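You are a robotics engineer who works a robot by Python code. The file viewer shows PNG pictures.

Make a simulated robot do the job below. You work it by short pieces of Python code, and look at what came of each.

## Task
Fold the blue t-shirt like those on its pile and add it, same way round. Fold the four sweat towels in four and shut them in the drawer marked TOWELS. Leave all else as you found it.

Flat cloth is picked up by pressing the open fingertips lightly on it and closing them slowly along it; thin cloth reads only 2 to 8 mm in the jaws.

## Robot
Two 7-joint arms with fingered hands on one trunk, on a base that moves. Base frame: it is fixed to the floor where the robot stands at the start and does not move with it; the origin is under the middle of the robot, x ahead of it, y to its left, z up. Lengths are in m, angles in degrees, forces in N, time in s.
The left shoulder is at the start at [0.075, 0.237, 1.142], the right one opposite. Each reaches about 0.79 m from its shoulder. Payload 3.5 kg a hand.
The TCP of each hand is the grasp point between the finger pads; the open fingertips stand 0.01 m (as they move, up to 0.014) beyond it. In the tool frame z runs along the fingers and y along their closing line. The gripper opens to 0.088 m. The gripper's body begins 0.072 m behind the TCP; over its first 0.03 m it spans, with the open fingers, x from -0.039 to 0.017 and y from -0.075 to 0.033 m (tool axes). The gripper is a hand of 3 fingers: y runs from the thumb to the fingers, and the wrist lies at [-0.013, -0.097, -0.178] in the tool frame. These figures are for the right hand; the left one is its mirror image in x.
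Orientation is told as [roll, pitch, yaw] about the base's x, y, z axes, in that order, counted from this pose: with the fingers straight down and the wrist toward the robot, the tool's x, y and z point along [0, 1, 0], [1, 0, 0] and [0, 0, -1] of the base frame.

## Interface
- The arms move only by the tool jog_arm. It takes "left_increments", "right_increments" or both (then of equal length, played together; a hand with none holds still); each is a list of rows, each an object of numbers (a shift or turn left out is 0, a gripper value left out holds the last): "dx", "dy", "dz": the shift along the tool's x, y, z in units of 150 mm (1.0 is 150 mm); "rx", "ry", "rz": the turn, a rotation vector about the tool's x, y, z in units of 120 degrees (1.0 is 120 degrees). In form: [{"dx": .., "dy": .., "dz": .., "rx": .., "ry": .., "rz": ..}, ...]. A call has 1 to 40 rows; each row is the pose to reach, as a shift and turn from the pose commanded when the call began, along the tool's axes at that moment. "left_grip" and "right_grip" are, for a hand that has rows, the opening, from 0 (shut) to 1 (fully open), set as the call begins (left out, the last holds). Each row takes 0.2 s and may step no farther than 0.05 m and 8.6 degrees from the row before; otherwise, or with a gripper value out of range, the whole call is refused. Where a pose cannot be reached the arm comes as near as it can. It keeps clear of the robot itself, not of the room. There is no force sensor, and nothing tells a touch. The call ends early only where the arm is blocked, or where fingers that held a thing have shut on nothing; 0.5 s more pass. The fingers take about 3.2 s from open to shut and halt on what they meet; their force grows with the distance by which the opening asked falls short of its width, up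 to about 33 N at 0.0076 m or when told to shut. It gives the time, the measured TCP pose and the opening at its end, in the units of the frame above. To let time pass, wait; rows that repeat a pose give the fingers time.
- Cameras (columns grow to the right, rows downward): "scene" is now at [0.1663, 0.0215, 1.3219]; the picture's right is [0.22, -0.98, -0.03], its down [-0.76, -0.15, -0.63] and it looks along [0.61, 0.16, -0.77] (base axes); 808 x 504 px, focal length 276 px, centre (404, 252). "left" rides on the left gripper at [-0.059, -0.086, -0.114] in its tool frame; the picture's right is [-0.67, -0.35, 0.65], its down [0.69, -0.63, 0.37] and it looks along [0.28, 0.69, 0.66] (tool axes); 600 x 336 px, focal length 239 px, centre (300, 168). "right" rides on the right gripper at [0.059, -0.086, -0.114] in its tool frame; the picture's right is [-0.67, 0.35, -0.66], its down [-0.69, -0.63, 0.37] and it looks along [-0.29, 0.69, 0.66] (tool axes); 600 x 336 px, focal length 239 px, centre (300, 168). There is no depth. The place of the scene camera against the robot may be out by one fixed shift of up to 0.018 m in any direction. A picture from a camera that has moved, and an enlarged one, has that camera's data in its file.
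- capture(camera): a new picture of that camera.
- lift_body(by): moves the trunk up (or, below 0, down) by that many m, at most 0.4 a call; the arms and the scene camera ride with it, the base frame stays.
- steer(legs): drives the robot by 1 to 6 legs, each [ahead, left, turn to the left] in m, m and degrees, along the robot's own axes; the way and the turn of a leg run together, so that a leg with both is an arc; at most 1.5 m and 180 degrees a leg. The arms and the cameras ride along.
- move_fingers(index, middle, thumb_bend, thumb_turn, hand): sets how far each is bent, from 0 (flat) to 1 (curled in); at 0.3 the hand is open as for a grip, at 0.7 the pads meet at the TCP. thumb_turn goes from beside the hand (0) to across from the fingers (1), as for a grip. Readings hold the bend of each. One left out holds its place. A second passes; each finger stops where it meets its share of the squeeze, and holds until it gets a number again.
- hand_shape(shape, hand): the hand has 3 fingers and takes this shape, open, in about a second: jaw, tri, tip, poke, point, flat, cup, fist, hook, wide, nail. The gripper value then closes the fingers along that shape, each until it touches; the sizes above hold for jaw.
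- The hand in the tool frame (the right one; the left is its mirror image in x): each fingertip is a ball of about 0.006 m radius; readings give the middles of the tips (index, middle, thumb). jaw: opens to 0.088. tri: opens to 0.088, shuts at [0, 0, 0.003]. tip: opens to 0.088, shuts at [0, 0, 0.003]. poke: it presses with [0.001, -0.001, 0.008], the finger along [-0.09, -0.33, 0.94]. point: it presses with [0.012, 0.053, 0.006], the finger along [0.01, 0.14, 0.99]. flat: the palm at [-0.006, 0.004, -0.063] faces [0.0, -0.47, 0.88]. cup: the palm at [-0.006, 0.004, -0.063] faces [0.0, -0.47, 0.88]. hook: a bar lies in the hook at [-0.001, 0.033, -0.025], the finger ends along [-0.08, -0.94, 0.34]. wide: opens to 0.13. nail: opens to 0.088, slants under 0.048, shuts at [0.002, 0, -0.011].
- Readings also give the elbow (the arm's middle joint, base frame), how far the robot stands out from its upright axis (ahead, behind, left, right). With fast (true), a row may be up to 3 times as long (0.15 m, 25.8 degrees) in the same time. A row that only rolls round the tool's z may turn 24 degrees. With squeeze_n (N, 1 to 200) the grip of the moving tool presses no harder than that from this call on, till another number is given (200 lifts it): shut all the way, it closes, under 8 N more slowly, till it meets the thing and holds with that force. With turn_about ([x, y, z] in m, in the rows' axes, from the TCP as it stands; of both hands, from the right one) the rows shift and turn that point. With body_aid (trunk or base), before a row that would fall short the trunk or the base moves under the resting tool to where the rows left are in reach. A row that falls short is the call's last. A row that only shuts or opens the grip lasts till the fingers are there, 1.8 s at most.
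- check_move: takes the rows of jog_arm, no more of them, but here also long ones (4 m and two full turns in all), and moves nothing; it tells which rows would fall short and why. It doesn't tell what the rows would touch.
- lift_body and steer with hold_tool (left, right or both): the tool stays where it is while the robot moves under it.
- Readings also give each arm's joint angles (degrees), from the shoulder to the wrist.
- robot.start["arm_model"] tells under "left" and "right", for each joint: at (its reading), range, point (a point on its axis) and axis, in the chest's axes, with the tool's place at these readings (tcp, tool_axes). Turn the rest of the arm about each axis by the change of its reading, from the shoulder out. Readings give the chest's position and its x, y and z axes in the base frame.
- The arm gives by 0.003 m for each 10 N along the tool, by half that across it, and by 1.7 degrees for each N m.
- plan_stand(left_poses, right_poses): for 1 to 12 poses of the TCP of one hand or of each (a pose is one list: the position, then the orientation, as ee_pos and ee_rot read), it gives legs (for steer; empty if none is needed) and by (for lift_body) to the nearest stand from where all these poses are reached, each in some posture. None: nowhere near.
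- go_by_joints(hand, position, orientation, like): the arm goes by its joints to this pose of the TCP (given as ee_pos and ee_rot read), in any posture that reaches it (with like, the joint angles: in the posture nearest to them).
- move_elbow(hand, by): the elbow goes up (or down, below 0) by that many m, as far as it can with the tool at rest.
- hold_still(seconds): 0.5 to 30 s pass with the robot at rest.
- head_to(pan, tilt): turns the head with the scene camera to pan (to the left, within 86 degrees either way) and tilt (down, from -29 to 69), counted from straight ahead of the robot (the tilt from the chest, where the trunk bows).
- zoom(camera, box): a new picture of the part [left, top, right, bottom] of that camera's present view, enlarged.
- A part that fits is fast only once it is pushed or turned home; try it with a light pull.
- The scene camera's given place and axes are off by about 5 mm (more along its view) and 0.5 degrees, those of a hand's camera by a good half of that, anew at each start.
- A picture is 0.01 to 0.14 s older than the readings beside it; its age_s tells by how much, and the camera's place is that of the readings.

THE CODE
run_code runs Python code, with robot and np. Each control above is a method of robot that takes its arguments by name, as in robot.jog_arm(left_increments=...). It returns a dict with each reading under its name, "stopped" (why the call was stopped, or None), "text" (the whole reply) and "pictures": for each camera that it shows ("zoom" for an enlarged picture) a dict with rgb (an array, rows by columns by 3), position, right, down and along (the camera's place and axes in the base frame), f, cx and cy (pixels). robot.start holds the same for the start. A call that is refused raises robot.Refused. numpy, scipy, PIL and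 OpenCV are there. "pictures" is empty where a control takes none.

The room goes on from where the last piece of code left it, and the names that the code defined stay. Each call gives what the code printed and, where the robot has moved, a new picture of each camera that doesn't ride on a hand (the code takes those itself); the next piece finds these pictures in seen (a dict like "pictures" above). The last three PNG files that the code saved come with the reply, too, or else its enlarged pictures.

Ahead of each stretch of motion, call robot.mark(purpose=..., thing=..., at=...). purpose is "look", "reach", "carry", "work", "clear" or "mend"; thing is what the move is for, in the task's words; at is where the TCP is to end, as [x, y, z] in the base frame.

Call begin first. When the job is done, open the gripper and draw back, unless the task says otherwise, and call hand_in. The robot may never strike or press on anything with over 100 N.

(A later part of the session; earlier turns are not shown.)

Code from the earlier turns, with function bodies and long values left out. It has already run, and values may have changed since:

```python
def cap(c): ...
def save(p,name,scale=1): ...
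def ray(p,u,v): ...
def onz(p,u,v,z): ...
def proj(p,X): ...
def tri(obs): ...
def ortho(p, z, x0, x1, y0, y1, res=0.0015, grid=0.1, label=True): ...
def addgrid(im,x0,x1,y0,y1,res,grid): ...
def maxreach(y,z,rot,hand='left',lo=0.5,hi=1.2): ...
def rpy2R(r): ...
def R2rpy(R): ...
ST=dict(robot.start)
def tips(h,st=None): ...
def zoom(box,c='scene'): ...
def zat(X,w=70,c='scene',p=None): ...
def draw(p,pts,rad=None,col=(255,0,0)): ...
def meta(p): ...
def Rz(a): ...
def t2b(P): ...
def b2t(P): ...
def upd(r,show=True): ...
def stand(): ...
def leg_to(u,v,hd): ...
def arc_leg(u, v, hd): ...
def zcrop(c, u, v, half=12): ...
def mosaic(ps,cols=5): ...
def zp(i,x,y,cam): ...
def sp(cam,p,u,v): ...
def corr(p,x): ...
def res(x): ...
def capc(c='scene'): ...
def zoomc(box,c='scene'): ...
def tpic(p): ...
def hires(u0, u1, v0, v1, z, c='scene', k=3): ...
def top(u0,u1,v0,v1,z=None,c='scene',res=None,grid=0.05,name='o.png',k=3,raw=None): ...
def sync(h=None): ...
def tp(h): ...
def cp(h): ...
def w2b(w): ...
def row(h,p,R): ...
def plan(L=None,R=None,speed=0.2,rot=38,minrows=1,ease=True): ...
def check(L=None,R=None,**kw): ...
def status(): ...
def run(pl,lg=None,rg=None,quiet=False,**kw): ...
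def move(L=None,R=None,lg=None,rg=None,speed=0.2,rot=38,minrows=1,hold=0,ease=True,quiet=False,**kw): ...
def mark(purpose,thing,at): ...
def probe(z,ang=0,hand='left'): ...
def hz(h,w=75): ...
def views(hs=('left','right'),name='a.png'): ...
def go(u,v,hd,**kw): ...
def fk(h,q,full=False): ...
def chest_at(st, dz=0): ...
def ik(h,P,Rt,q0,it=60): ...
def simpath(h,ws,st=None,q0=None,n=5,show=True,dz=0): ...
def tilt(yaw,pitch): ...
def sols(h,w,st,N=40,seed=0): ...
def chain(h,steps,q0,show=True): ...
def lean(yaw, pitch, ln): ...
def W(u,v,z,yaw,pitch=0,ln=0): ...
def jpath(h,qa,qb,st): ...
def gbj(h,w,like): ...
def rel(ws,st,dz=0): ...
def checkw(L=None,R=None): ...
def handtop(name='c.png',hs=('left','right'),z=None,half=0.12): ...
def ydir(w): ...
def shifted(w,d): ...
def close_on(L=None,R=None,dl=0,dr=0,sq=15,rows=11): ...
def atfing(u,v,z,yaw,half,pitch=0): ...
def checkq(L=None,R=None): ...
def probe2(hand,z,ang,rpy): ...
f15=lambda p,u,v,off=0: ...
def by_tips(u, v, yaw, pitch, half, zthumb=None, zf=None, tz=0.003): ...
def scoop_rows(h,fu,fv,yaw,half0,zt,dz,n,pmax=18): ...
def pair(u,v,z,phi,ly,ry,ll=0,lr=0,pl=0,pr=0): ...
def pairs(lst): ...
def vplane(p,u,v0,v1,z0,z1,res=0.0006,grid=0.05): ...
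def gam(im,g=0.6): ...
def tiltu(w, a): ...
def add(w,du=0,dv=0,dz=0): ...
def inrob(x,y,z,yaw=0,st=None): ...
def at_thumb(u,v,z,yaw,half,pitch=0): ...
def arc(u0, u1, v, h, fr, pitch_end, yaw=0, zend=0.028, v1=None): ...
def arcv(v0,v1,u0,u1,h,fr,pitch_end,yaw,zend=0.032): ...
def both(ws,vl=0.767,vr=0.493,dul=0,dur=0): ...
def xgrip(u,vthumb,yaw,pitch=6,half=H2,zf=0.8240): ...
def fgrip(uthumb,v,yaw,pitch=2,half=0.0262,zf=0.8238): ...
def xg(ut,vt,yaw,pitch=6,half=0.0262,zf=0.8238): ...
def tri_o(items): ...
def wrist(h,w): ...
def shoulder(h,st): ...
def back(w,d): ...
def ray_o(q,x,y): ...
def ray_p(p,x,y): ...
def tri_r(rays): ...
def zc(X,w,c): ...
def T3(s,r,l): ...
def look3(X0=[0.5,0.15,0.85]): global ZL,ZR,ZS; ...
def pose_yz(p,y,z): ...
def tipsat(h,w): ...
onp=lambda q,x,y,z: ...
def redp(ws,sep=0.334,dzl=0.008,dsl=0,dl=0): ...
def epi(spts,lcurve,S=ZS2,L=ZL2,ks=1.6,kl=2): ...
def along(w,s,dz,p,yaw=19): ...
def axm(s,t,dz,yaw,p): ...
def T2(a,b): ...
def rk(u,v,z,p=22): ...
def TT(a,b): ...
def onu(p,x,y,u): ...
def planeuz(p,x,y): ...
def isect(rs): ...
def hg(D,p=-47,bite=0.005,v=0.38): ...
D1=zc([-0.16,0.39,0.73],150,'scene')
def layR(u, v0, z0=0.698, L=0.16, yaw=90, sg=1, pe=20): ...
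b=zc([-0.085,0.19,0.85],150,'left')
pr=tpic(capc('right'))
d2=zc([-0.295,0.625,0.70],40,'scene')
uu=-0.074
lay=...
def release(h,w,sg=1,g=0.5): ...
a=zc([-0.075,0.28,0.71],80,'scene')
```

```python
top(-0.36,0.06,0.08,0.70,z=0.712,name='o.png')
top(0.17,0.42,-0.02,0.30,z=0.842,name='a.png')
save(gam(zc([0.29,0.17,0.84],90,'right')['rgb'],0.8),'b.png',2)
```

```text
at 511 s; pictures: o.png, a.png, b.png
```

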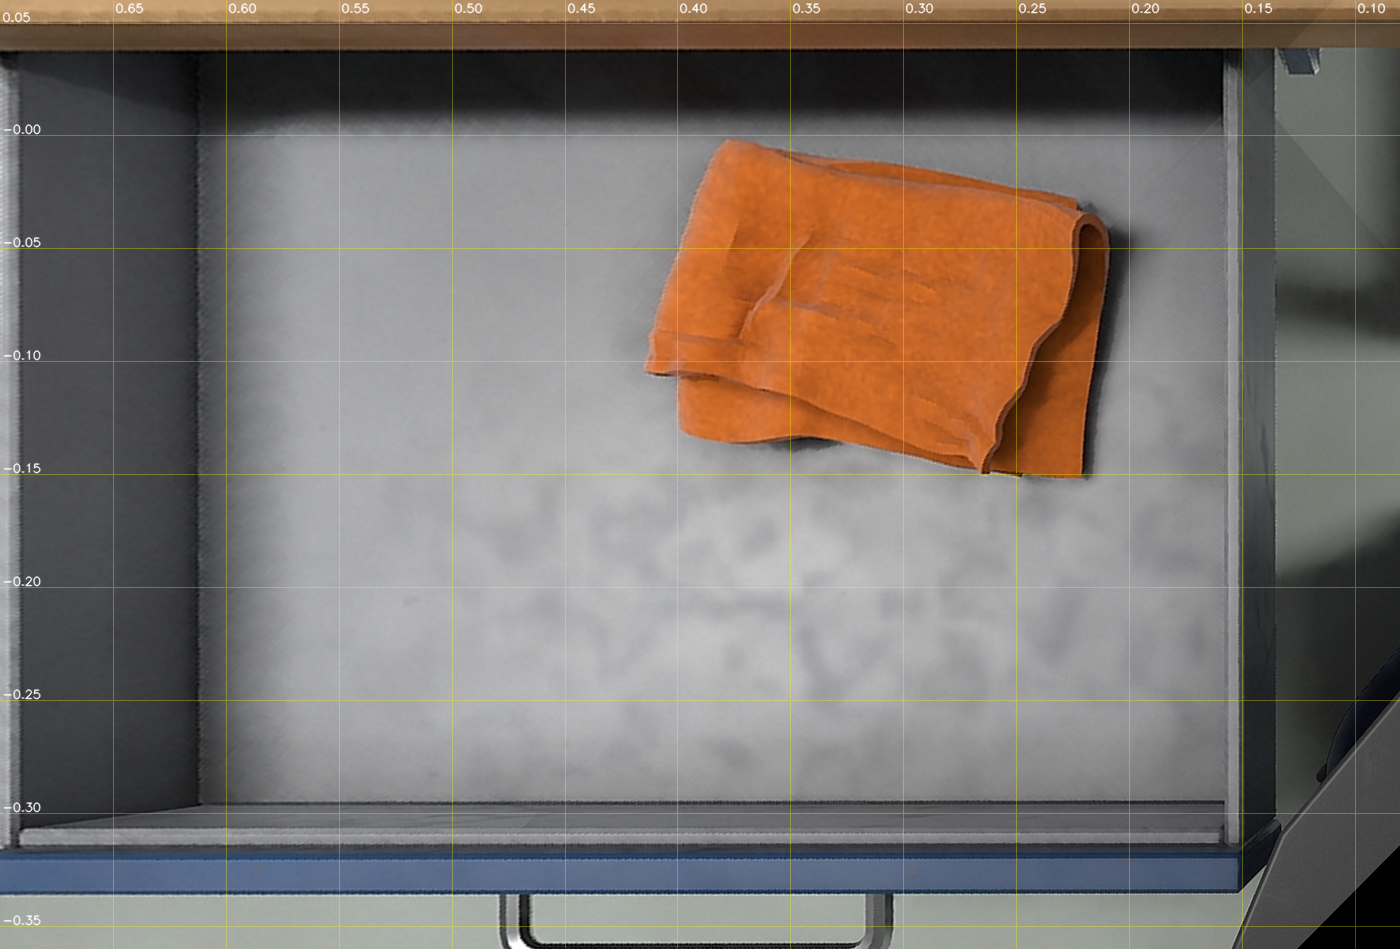

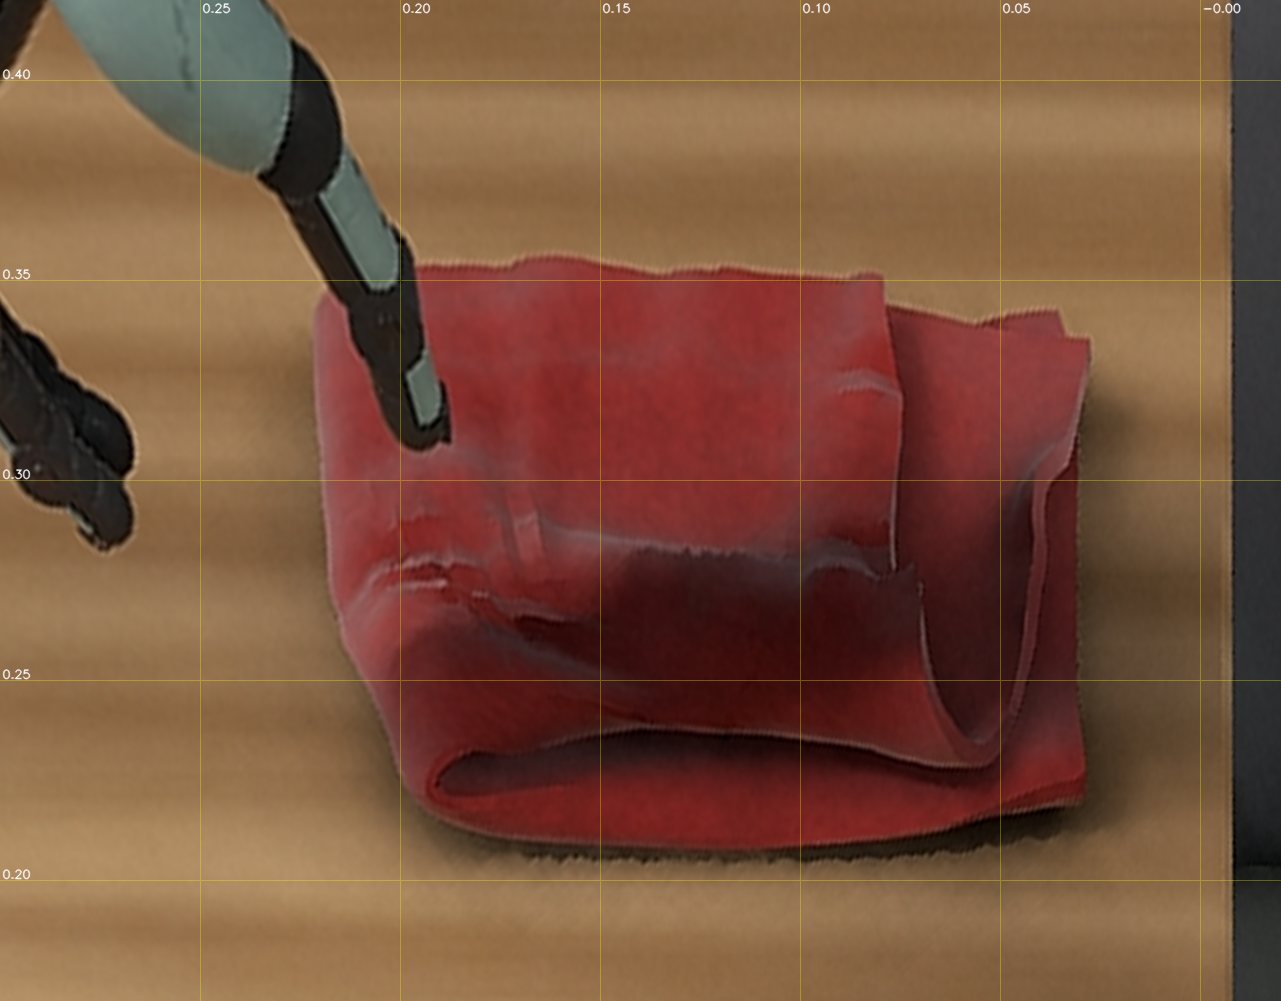

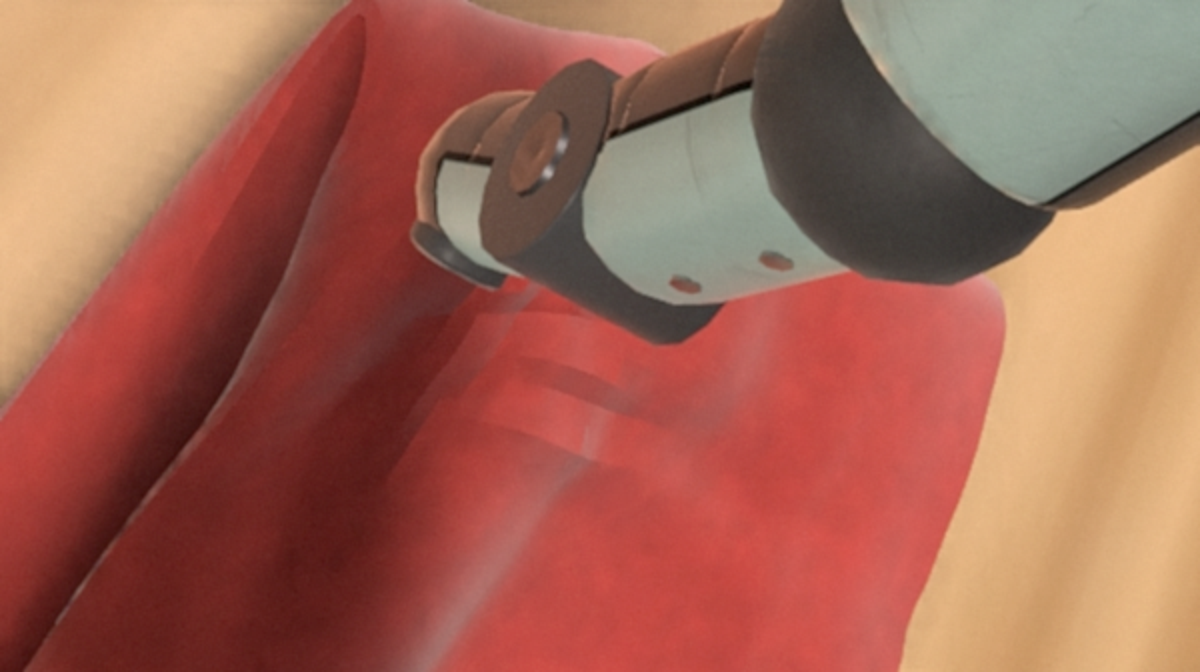

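```python
gR=xg(0.288,0.171,92,10.5,half=0.0345)
cR=shifted(gR,-0.021)
uu=-0.213
layr=[W(uu,0.20,0.89,90,11),W(uu,0.222,0.838,90,13),W(uu,0.266,0.786,90,16),W(uu,0.305,0.742,90,19),W(uu,0.33,0.714,90,20)]
carry=[W(0.28,0.14,0.95,91,9),W(0.24,0.12,1.01,90,8),W(0.02,0.15,1.02,90,8),W(-0.17,0.185,0.99,90,10),W(uu,0.192,0.94,90,10)]
check(R=[add(gR,0,0,0.03),gR,cR]+carry+layr)
mark('reach','red sweat towel',gR)
move(R=[add(gR,-0.004,0,0.04),gR],rg=0.66,speed=0.14)
print(b2t(tips('right')))
views(('right',),'a.png')
```

```text
30 rows: every row is in reach
left at [-0.3619  0.5023  0.9595 -0.2    -0.1    28.    ] err mm [-1.9  2.3 -0.5] w 0.0397 elbow [-0.556  0.302  1.353] [-15.6, 146.5, -15.8, 115.1, 39.4, 17.6, 75.0]
right at [ 0.2863  0.2086  0.8361 -0.1    10.4    91.8   ] err mm [-0.5  1.9  2.4] w 0.0558 elbow [ 0.159 -0.107  1.031] [60.3, 45.5, -36.0, 59.5, 96.7, -81.5, -4.8]
t 512.7 stand [-0.3406 -0.0889 49.7   ] chest [-0.3293 -0.0749  1.1378] [-0.216, 0.239]
[[0.2796 0.2421 0.8269]
 [0.294  0.2407 0.827 ]
 [0.2868 0.1726 0.8413]]
at 513 s; pictures: scene, a.png
```

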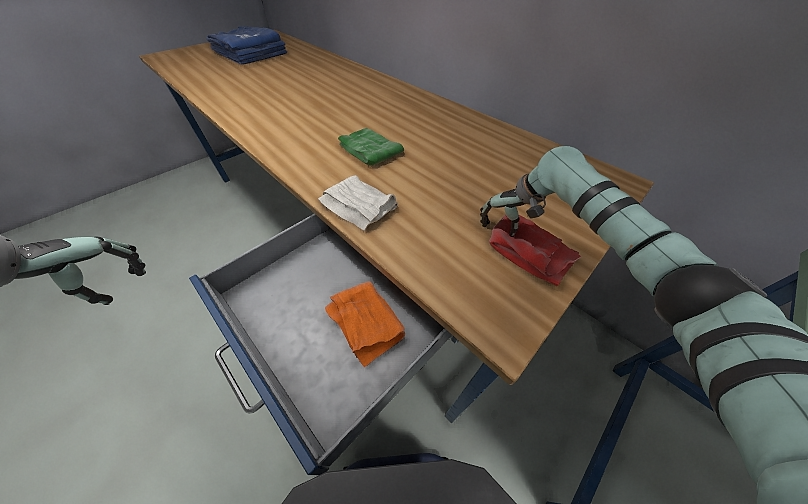

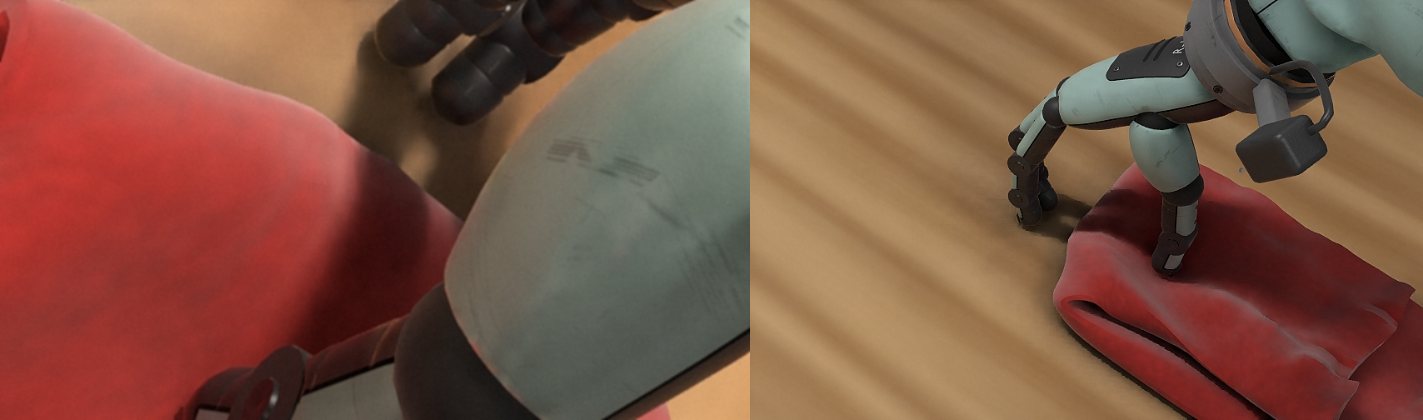

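```python
close_on(R=gR,dr=-0.021,rows=10)
mark('carry','red sweat towel',layr[-1])
move(R=[add(cR,0,-0.012,0.045)],speed=0.1)
print(ST['right_fingertips'])
views(('right',),'a.png')
```

```text
left at [-0.3618  0.5029  0.9591 -0.2    -0.1    28.    ] err mm [-1.8  2.9 -0.9] w 0.0397 elbow [-0.556  0.302  1.353] [-15.6, 146.6, -15.8, 115.1, 39.4, 17.6, 75.0]
right at [ 0.2866  0.1881  0.8358 -0.     10.6    91.9   ] err mm [-0.9  2.4  2.1] w 0.0084 elbow [ 0.164 -0.13   1.028] [57.3, 48.8, -35.3, 64.7, 97.8, -81.9, -3.5]
t 515.3 stand [-0.3406 -0.0889 49.7   ] chest [-0.3293 -0.0744  1.1377] [-0.216, 0.239]
left at [-0.3607  0.5029  0.9593 -0.2    -0.1    28.    ] err mm [-0.7  2.9 -0.7] w 0.0397 elbow [-0.556  0.302  1.353] [-15.5, 146.6, -15.9, 115.1, 39.4, 17.7, 75.0]
right at [ 0.2877  0.175   0.8783 -0.     10.6    91.9   ] err mm [ 0.2  1.3 -0.4] w 0.0003 elbow [ 0.174 -0.147  1.047] [58.1, 53.8, -34.3, 71.0, 102.3, -86.9, 1.7]
t 517.1 stand [-0.3406 -0.0889 49.7   ] chest [-0.3279 -0.0742  1.1376] [-0.216, 0.239]
[[0.0049, -0.0006, 0.0021], [-0.0086, 0.0004, 0.003], [-0.0005, -0.0162, 0.003]]
at 517 s; pictures: scene, a.png
```

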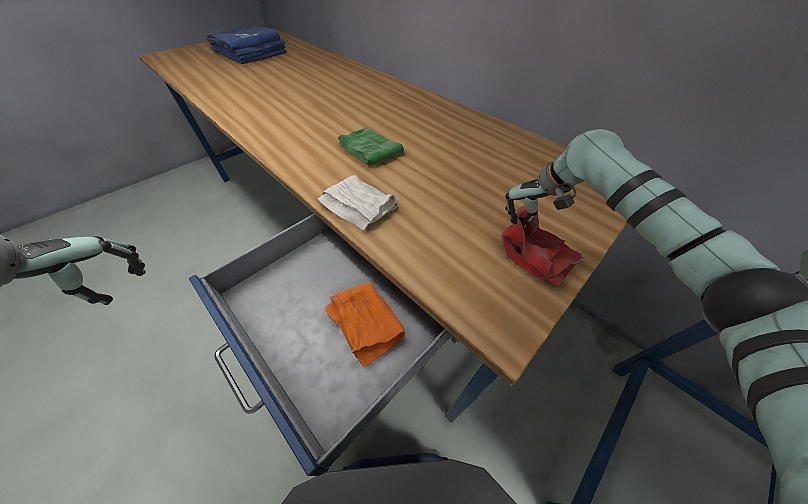

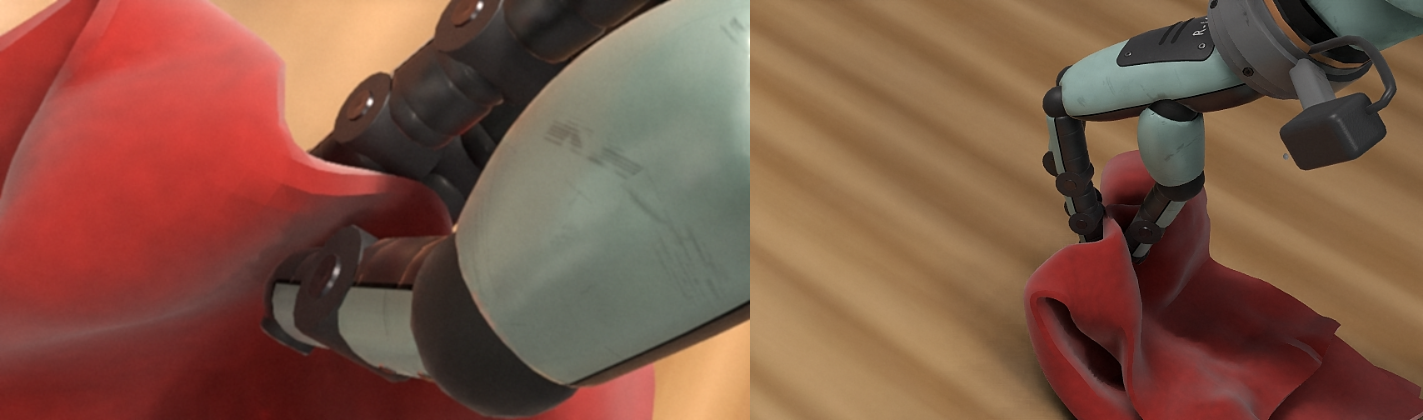

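```python
save(gam(zc([0.288,0.14,0.85],55,'scene')['rgb'],0.75),'a.png',2)
save(gam(capc('right')['rgb'],0.8),'b.png',2)
pl=capc('left'); print(proj(tpic(pl),np.array([0.288,0.17,0.86])))
save(pl,'c.png',2)
```

```text
[ 529.9635 -255.4756]
at 517 s; pictures: a.png, b.png, c.png
```

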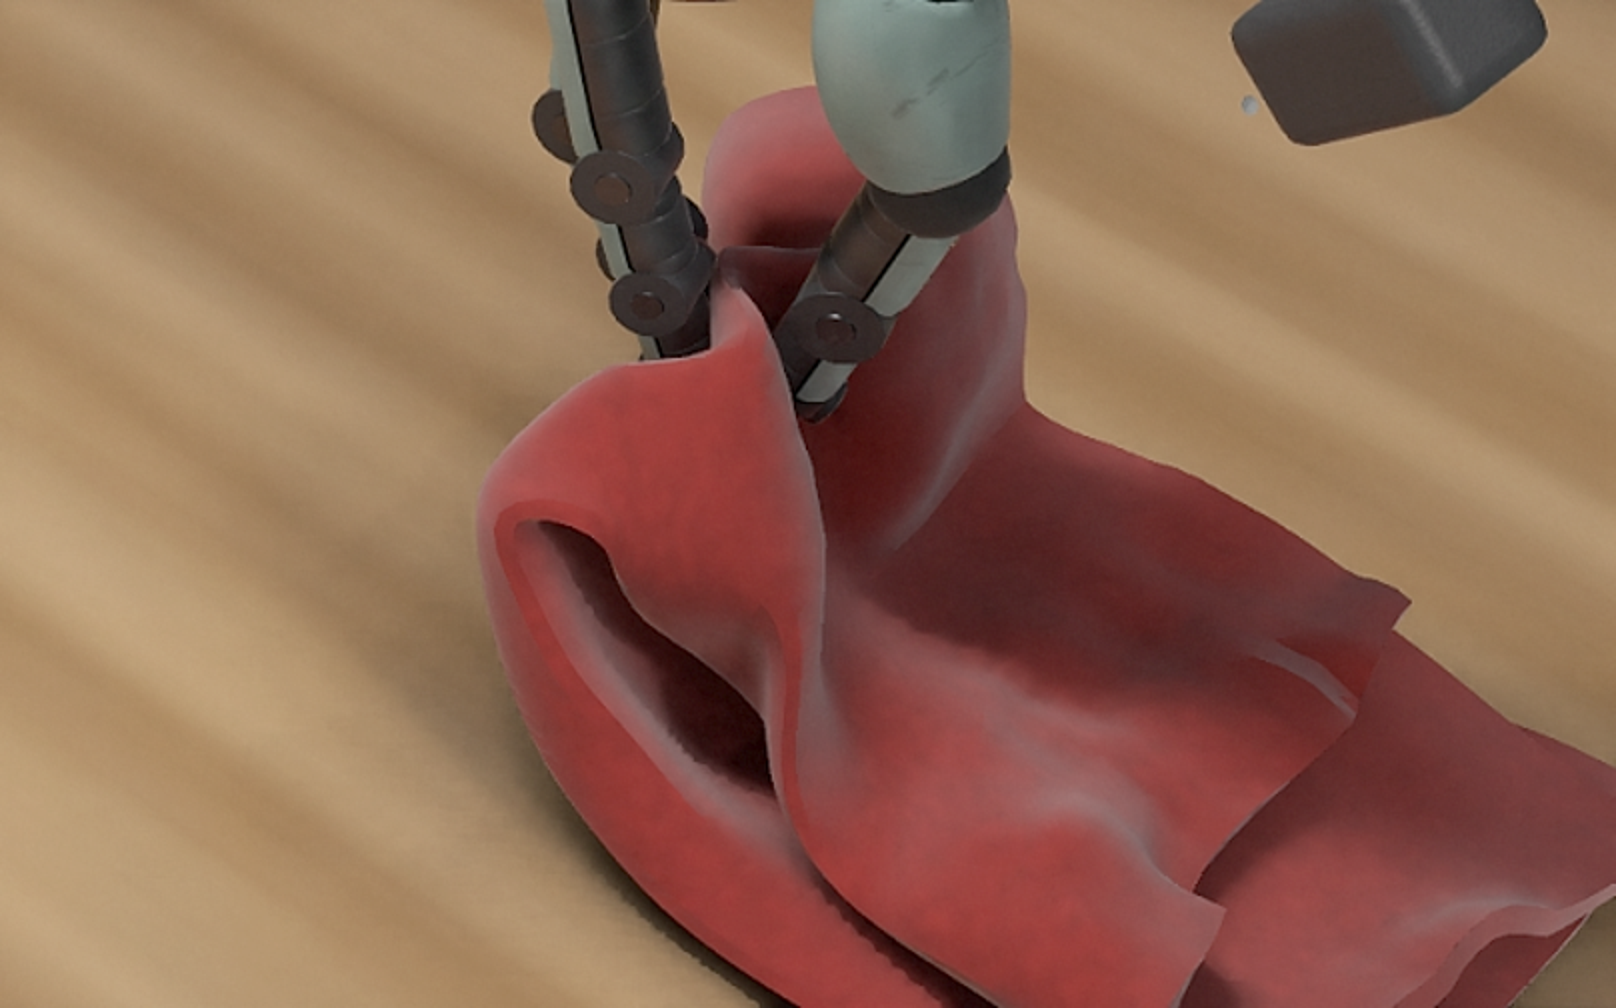

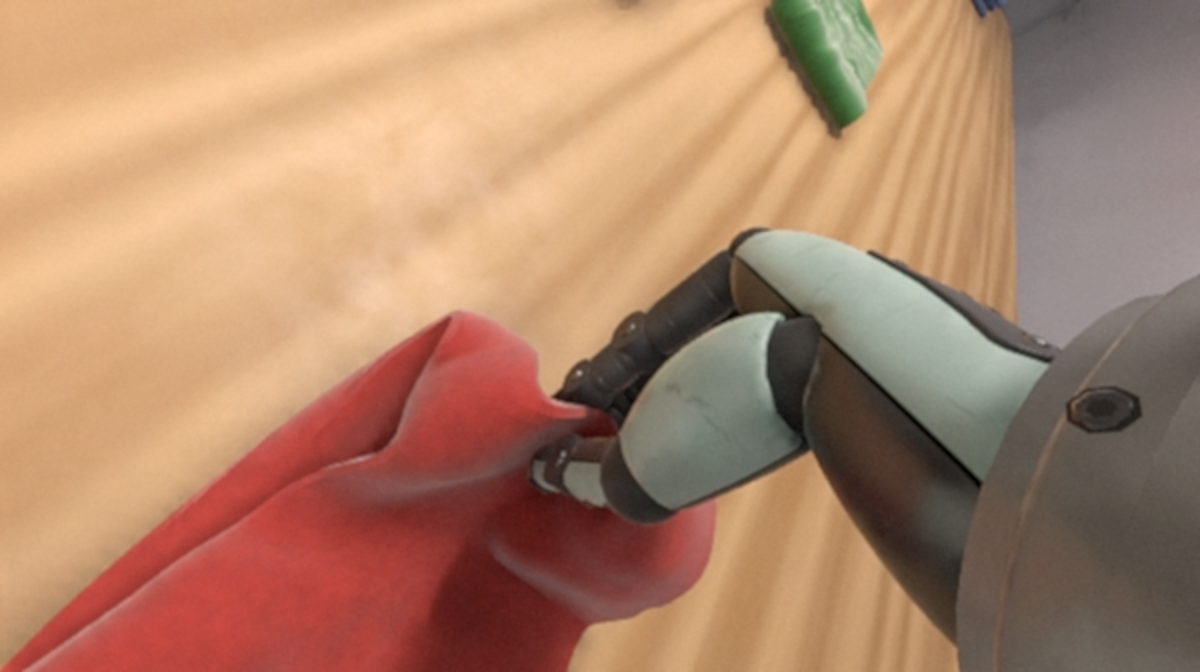

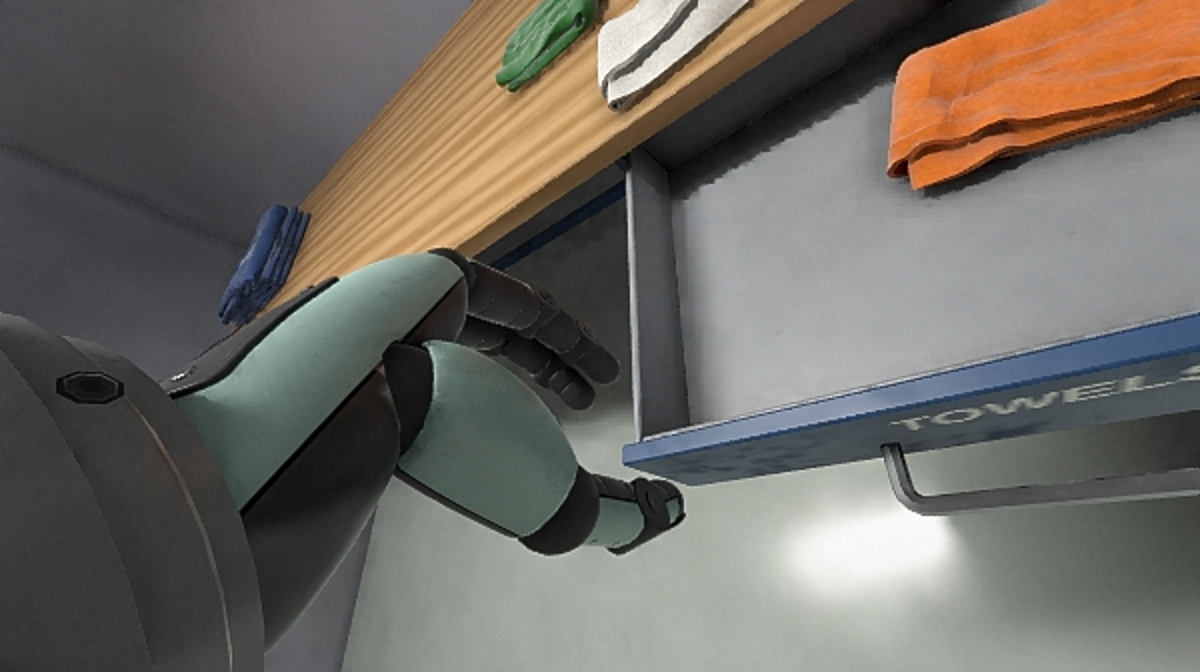

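```python
move(R=[W(0.284,0.15,0.935,91,10),W(0.275,0.135,0.985,91,9)],speed=0.1)
print(ST['right_fingertips'])
save(gam(zc([0.28,0.11,0.90],75,'scene')['rgb'],0.75),'a.png',2)
save(gam(capc('right')['rgb'],0.8),'b.png',2)
```

```text
left at [-0.3607  0.5027  0.9593 -0.2    -0.1    28.    ] err mm [-0.7  2.7 -0.7] w 0.0397 elbow [-0.556  0.302  1.353] [-15.5, 146.6, -15.9, 115.1, 39.4, 17.7, 75.0]
right at [ 0.2748  0.1365  0.9848  0.1     9.3    90.9   ] err mm [-0.2  1.5 -0.2] w 0.0003 elbow [ 0.188 -0.192  1.101] [61.1, 66.8, -31.6, 84.6, 115.2, -95.9, 13.7]
t 518.9 stand [-0.3406 -0.0889 49.7   ] chest [-0.3281 -0.0746  1.1376] [-0.216, 0.239]
[[0.0049, -0.0006, 0.0021], [-0.008, 0.0019, 0.0042], [-0.0005, -0.0162, 0.003]]
at 519 s; pictures: scene, a.png, b.png
```

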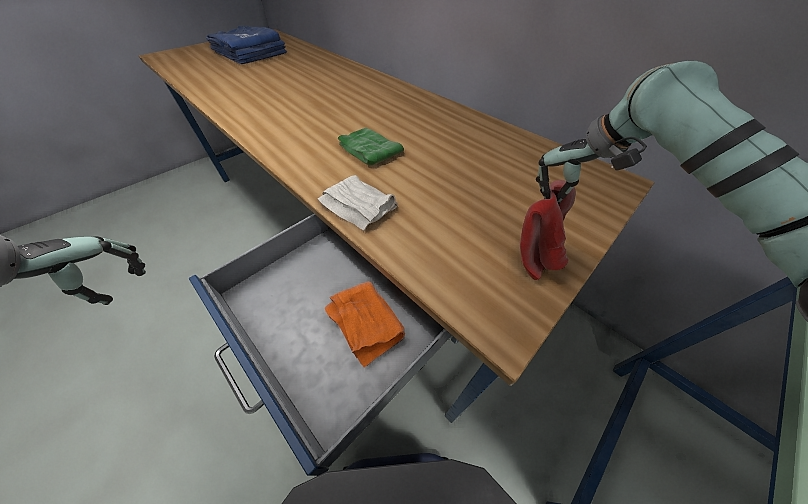

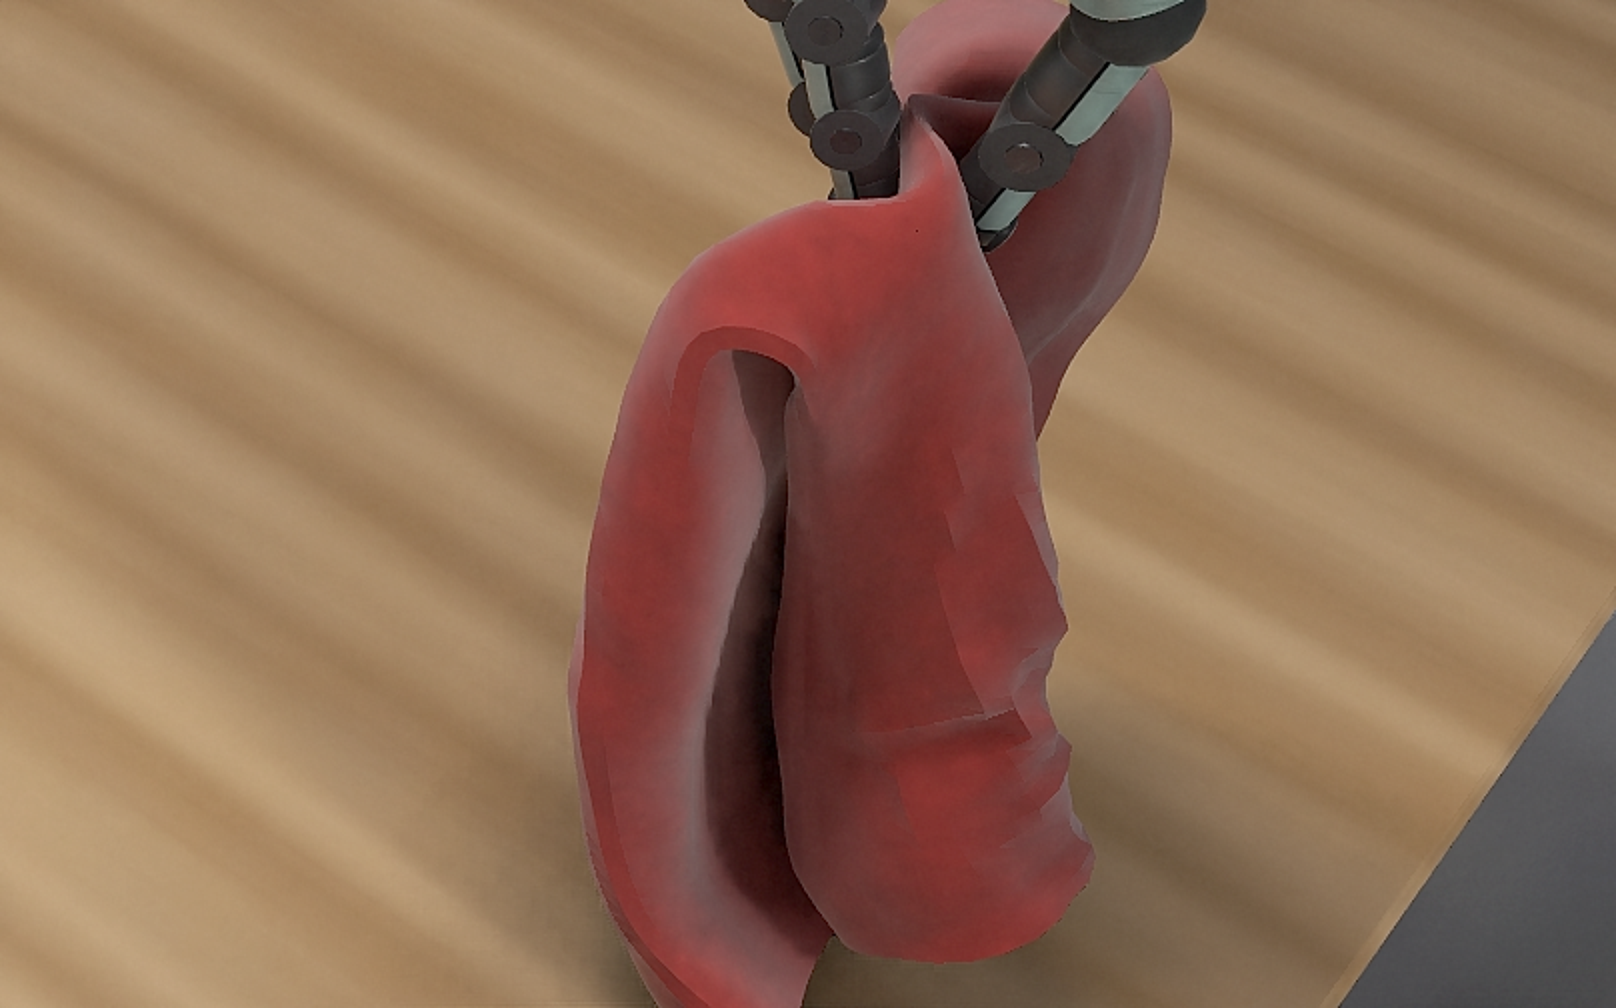

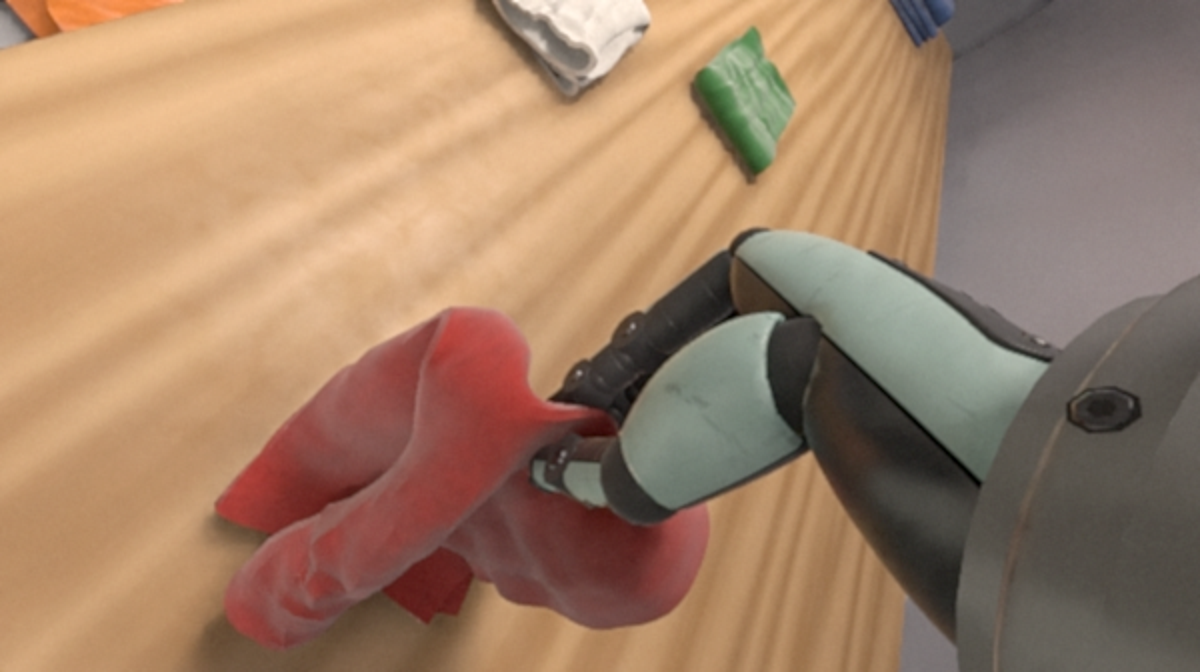

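```python
qs=zc([0.27,0.11,0.90],95,'scene'); save(gam(qs['rgb'],0.65),'a.png',2)
qr=zc([0.26,0.11,0.87],130,'right'); save(gam(qr['rgb'],0.65),'b.png',2)
print(qr['position'],qs['position'])
```

```text
[0.2193 0.07   1.1119] [-0.222   0.0404  1.3252]
at 519 s; pictures: a.png, b.png
```

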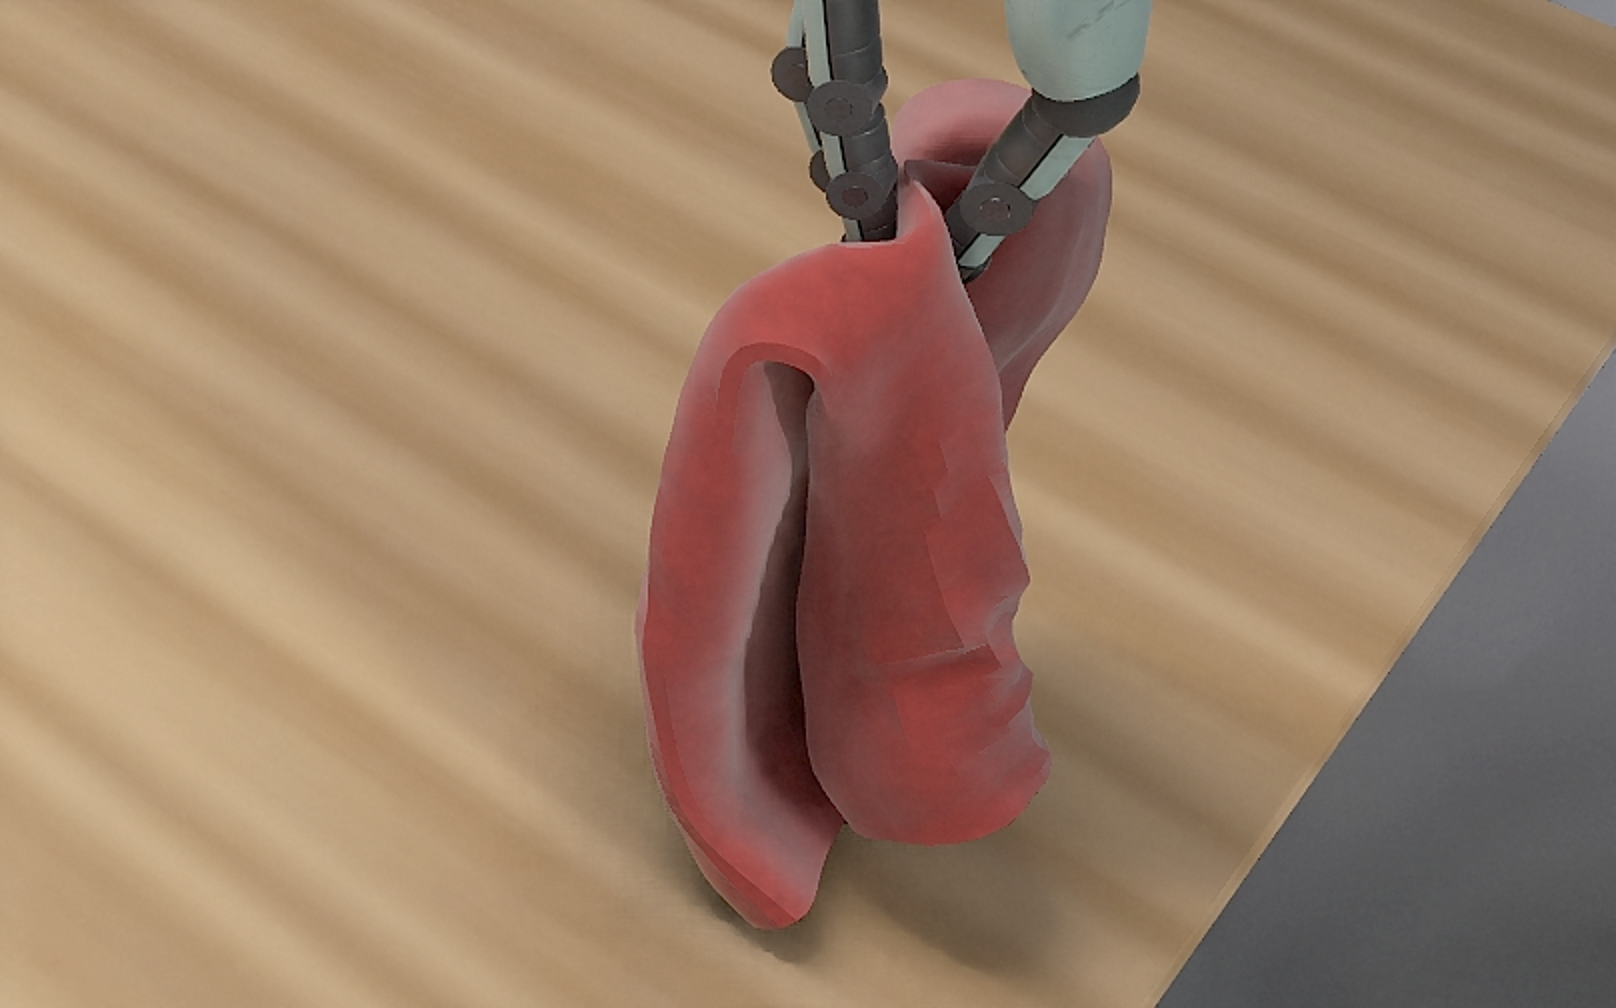

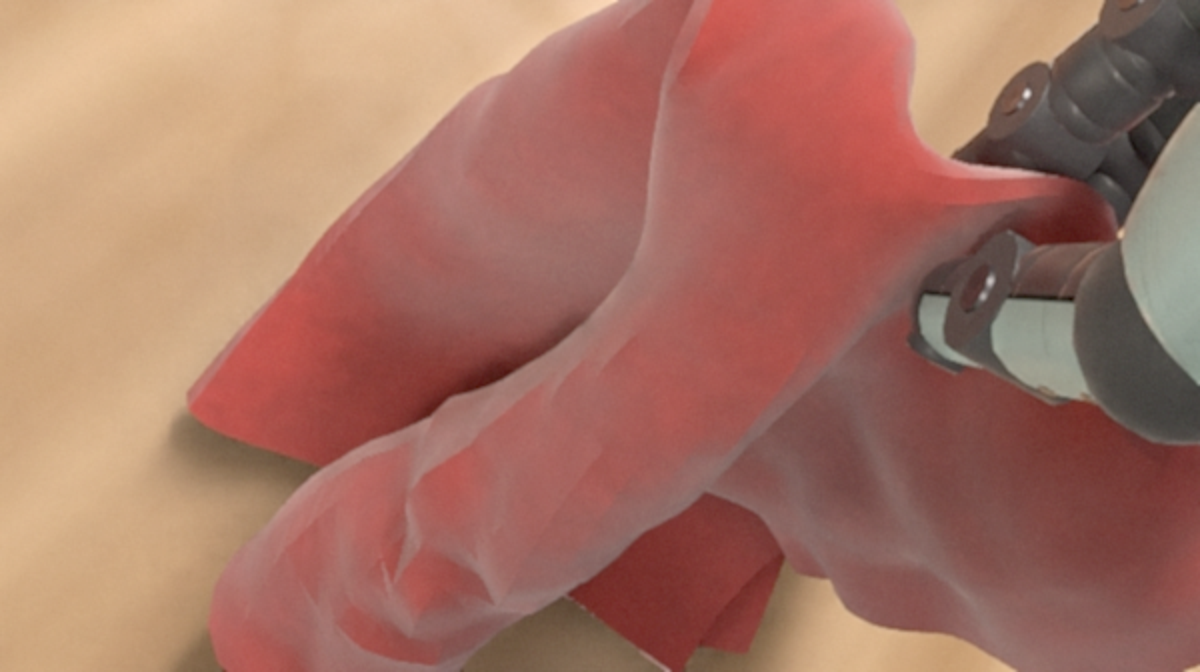

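```python
uu=0.15
pth=[W(0.25,0.11,1.015,90,10),W(0.18,0.075,1.02,90,10),W(uu,0.085,1.0,90,11),W(uu,0.115,0.965,90,13),W(uu,0.16,0.915,90,16),W(uu,0.20,0.868,90,18),W(uu,0.228,0.842,90,18)]
check(R=pth)
mark('mend','red sweat towel',pth[-1])
move(R=pth,speed=0.12)
save(gam(zc([0.14,0.15,0.84],90,'scene')['rgb'],0.75),'a.png',2)
save(gam(capc('right')['rgb'],0.8),'b.png',2)
```

```text
11 rows: every row is in reach
left at [-0.3615  0.5024  0.9594 -0.2    -0.1    28.    ] err mm [-1.5  2.4 -0.6] w 0.0397 elbow [-0.556  0.302  1.353] [-15.7, 146.5, -15.8, 115.1, 39.4, 17.6, 75.0]
right at [ 0.1492  0.2295  0.843  -0.1    18.     89.8   ] err mm [-0.8  1.5  1. ] w 0.0 elbow [ 0.155 -0.097  1.028] [61.7, 44.1, -46.9, 84.4, 91.9, -91.4, 31.6]
t 523.3 stand [-0.3406 -0.0889 49.7   ] chest [-0.3289 -0.0749  1.138 ] [-0.216, 0.239]
at 523 s; pictures: scene, a.png, b.png
```

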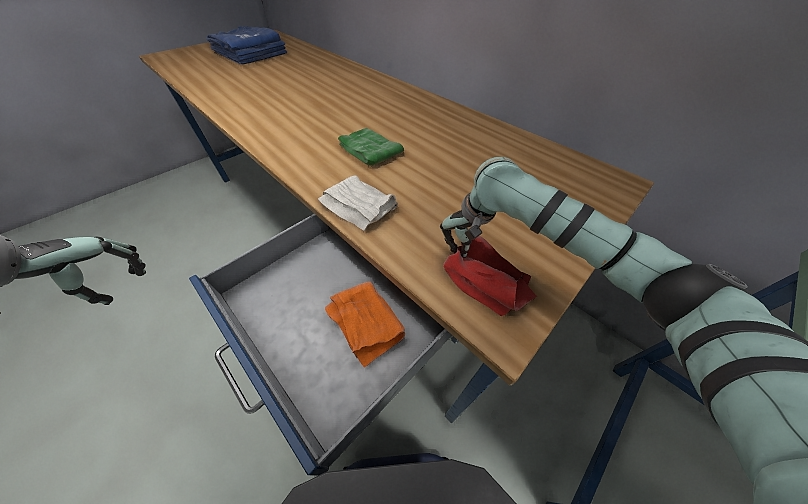

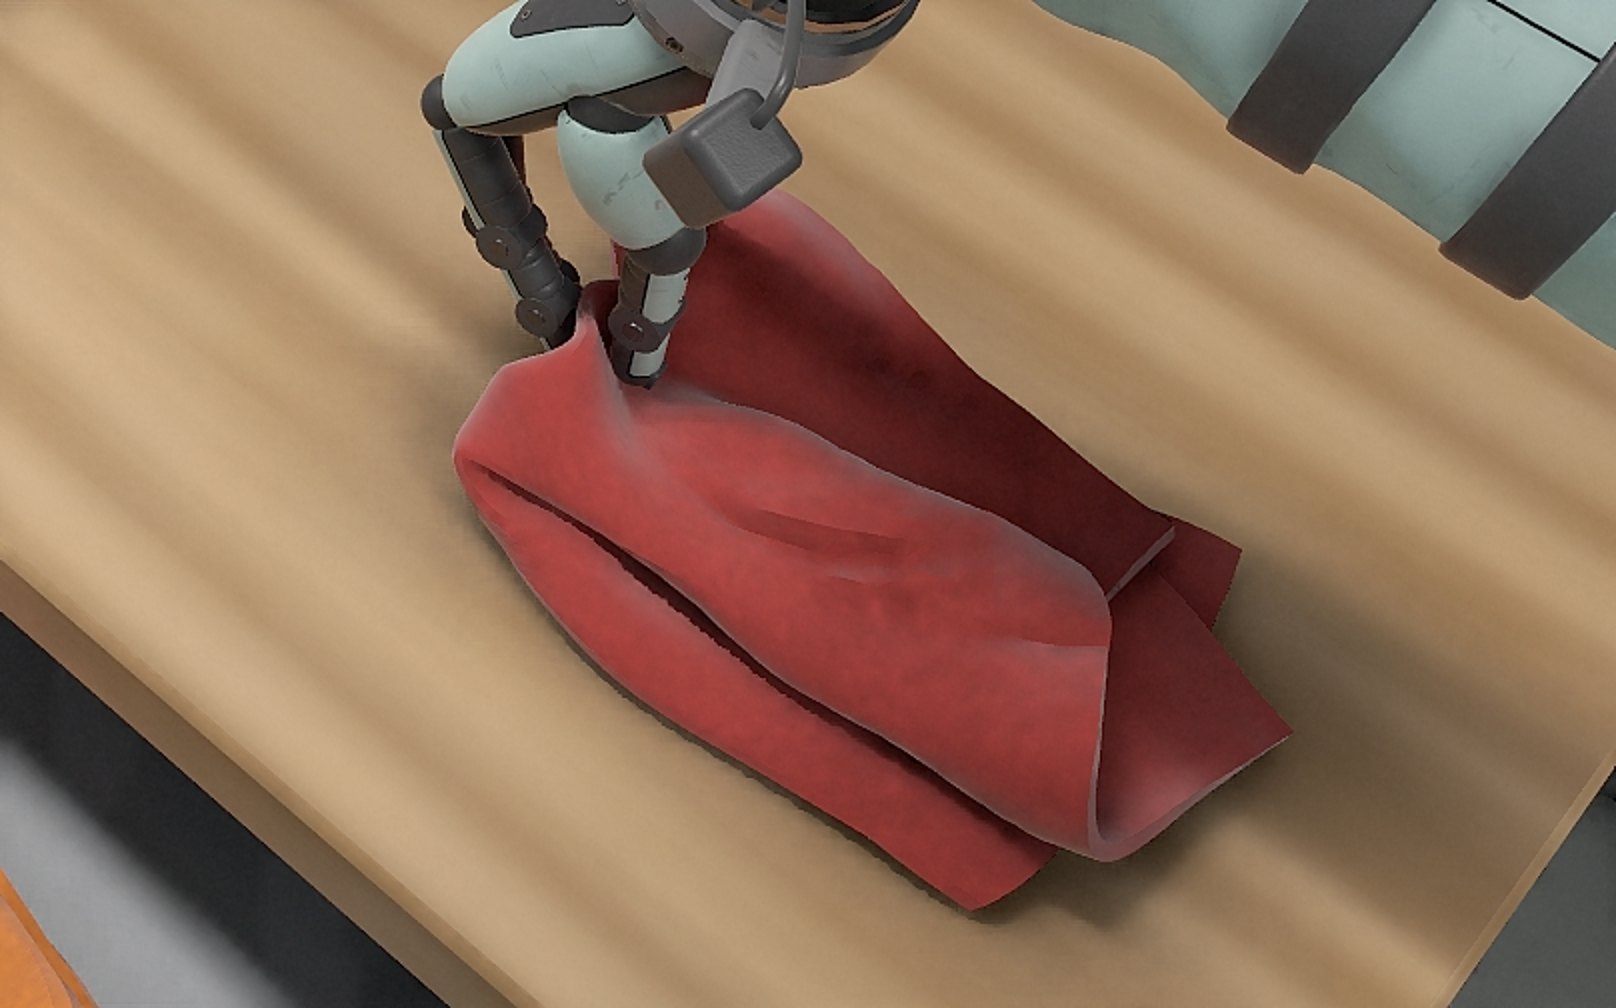

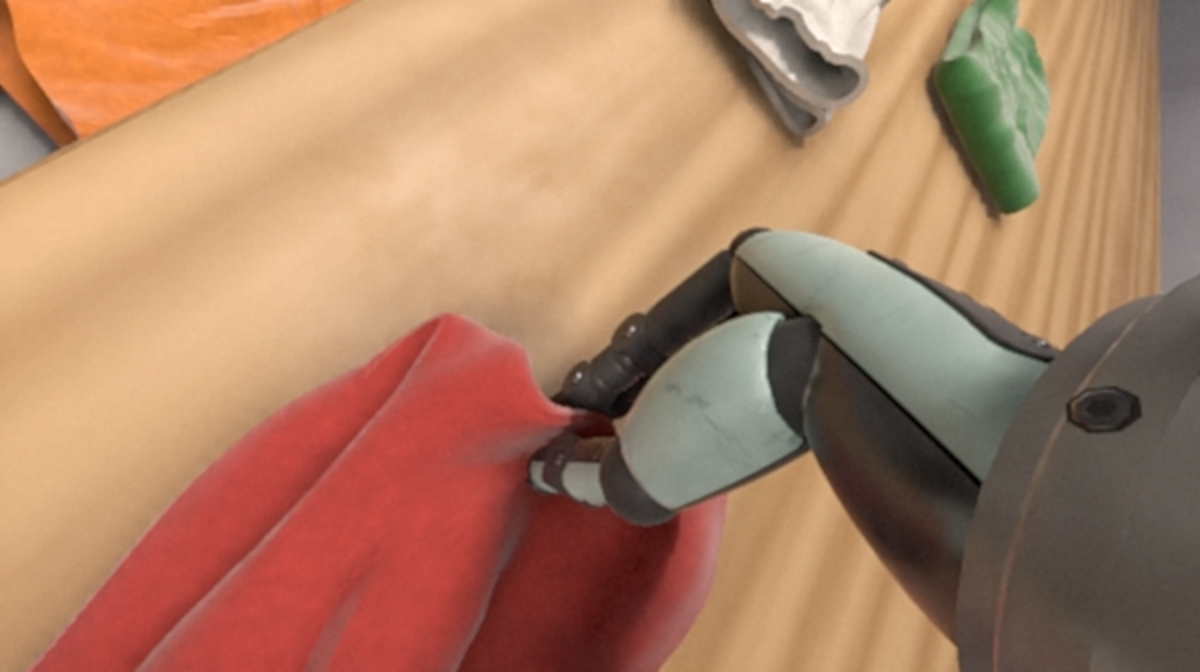

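```python
release('right',pth[-1])
move(R=[add(pth[-1],0,0.018,0.05),W(0.19,0.25,0.95,90,10)],rg=0.58,speed=0.2)
qs=zc([0.14,0.15,0.84],90,'scene'); save(gam(qs['rgb'],0.75),'a.png',2)
pr=tpic(capc('right')); save(gam(pr['rgb'],0.8),'b.png',2)
top(0.0,0.28,-0.02,0.32,z=0.84,name='o.png')
```

```text
left at [-0.3612  0.503   0.9591 -0.2    -0.1    28.    ] err mm [-1.2  3.  -0.9] w 0.0397 elbow [-0.556  0.302  1.353] [-15.5, 146.5, -15.9, 115.1, 39.4, 17.6, 75.0]
right at [ 0.1896  0.2517  0.9502  0.     10.3    89.9   ] err mm [-0.4  1.7  0.2] w 0.0508 elbow [ 0.17  -0.092  1.077] [69.8, 48.5, -40.7, 81.4, 100.8, -94.3, 27.9]
t 526.7 stand [-0.3406 -0.0889 49.7   ] chest [-0.3283 -0.074   1.1378] [-0.216, 0.239]
at 527 s; pictures: scene, a.png, b.png, o.png
```

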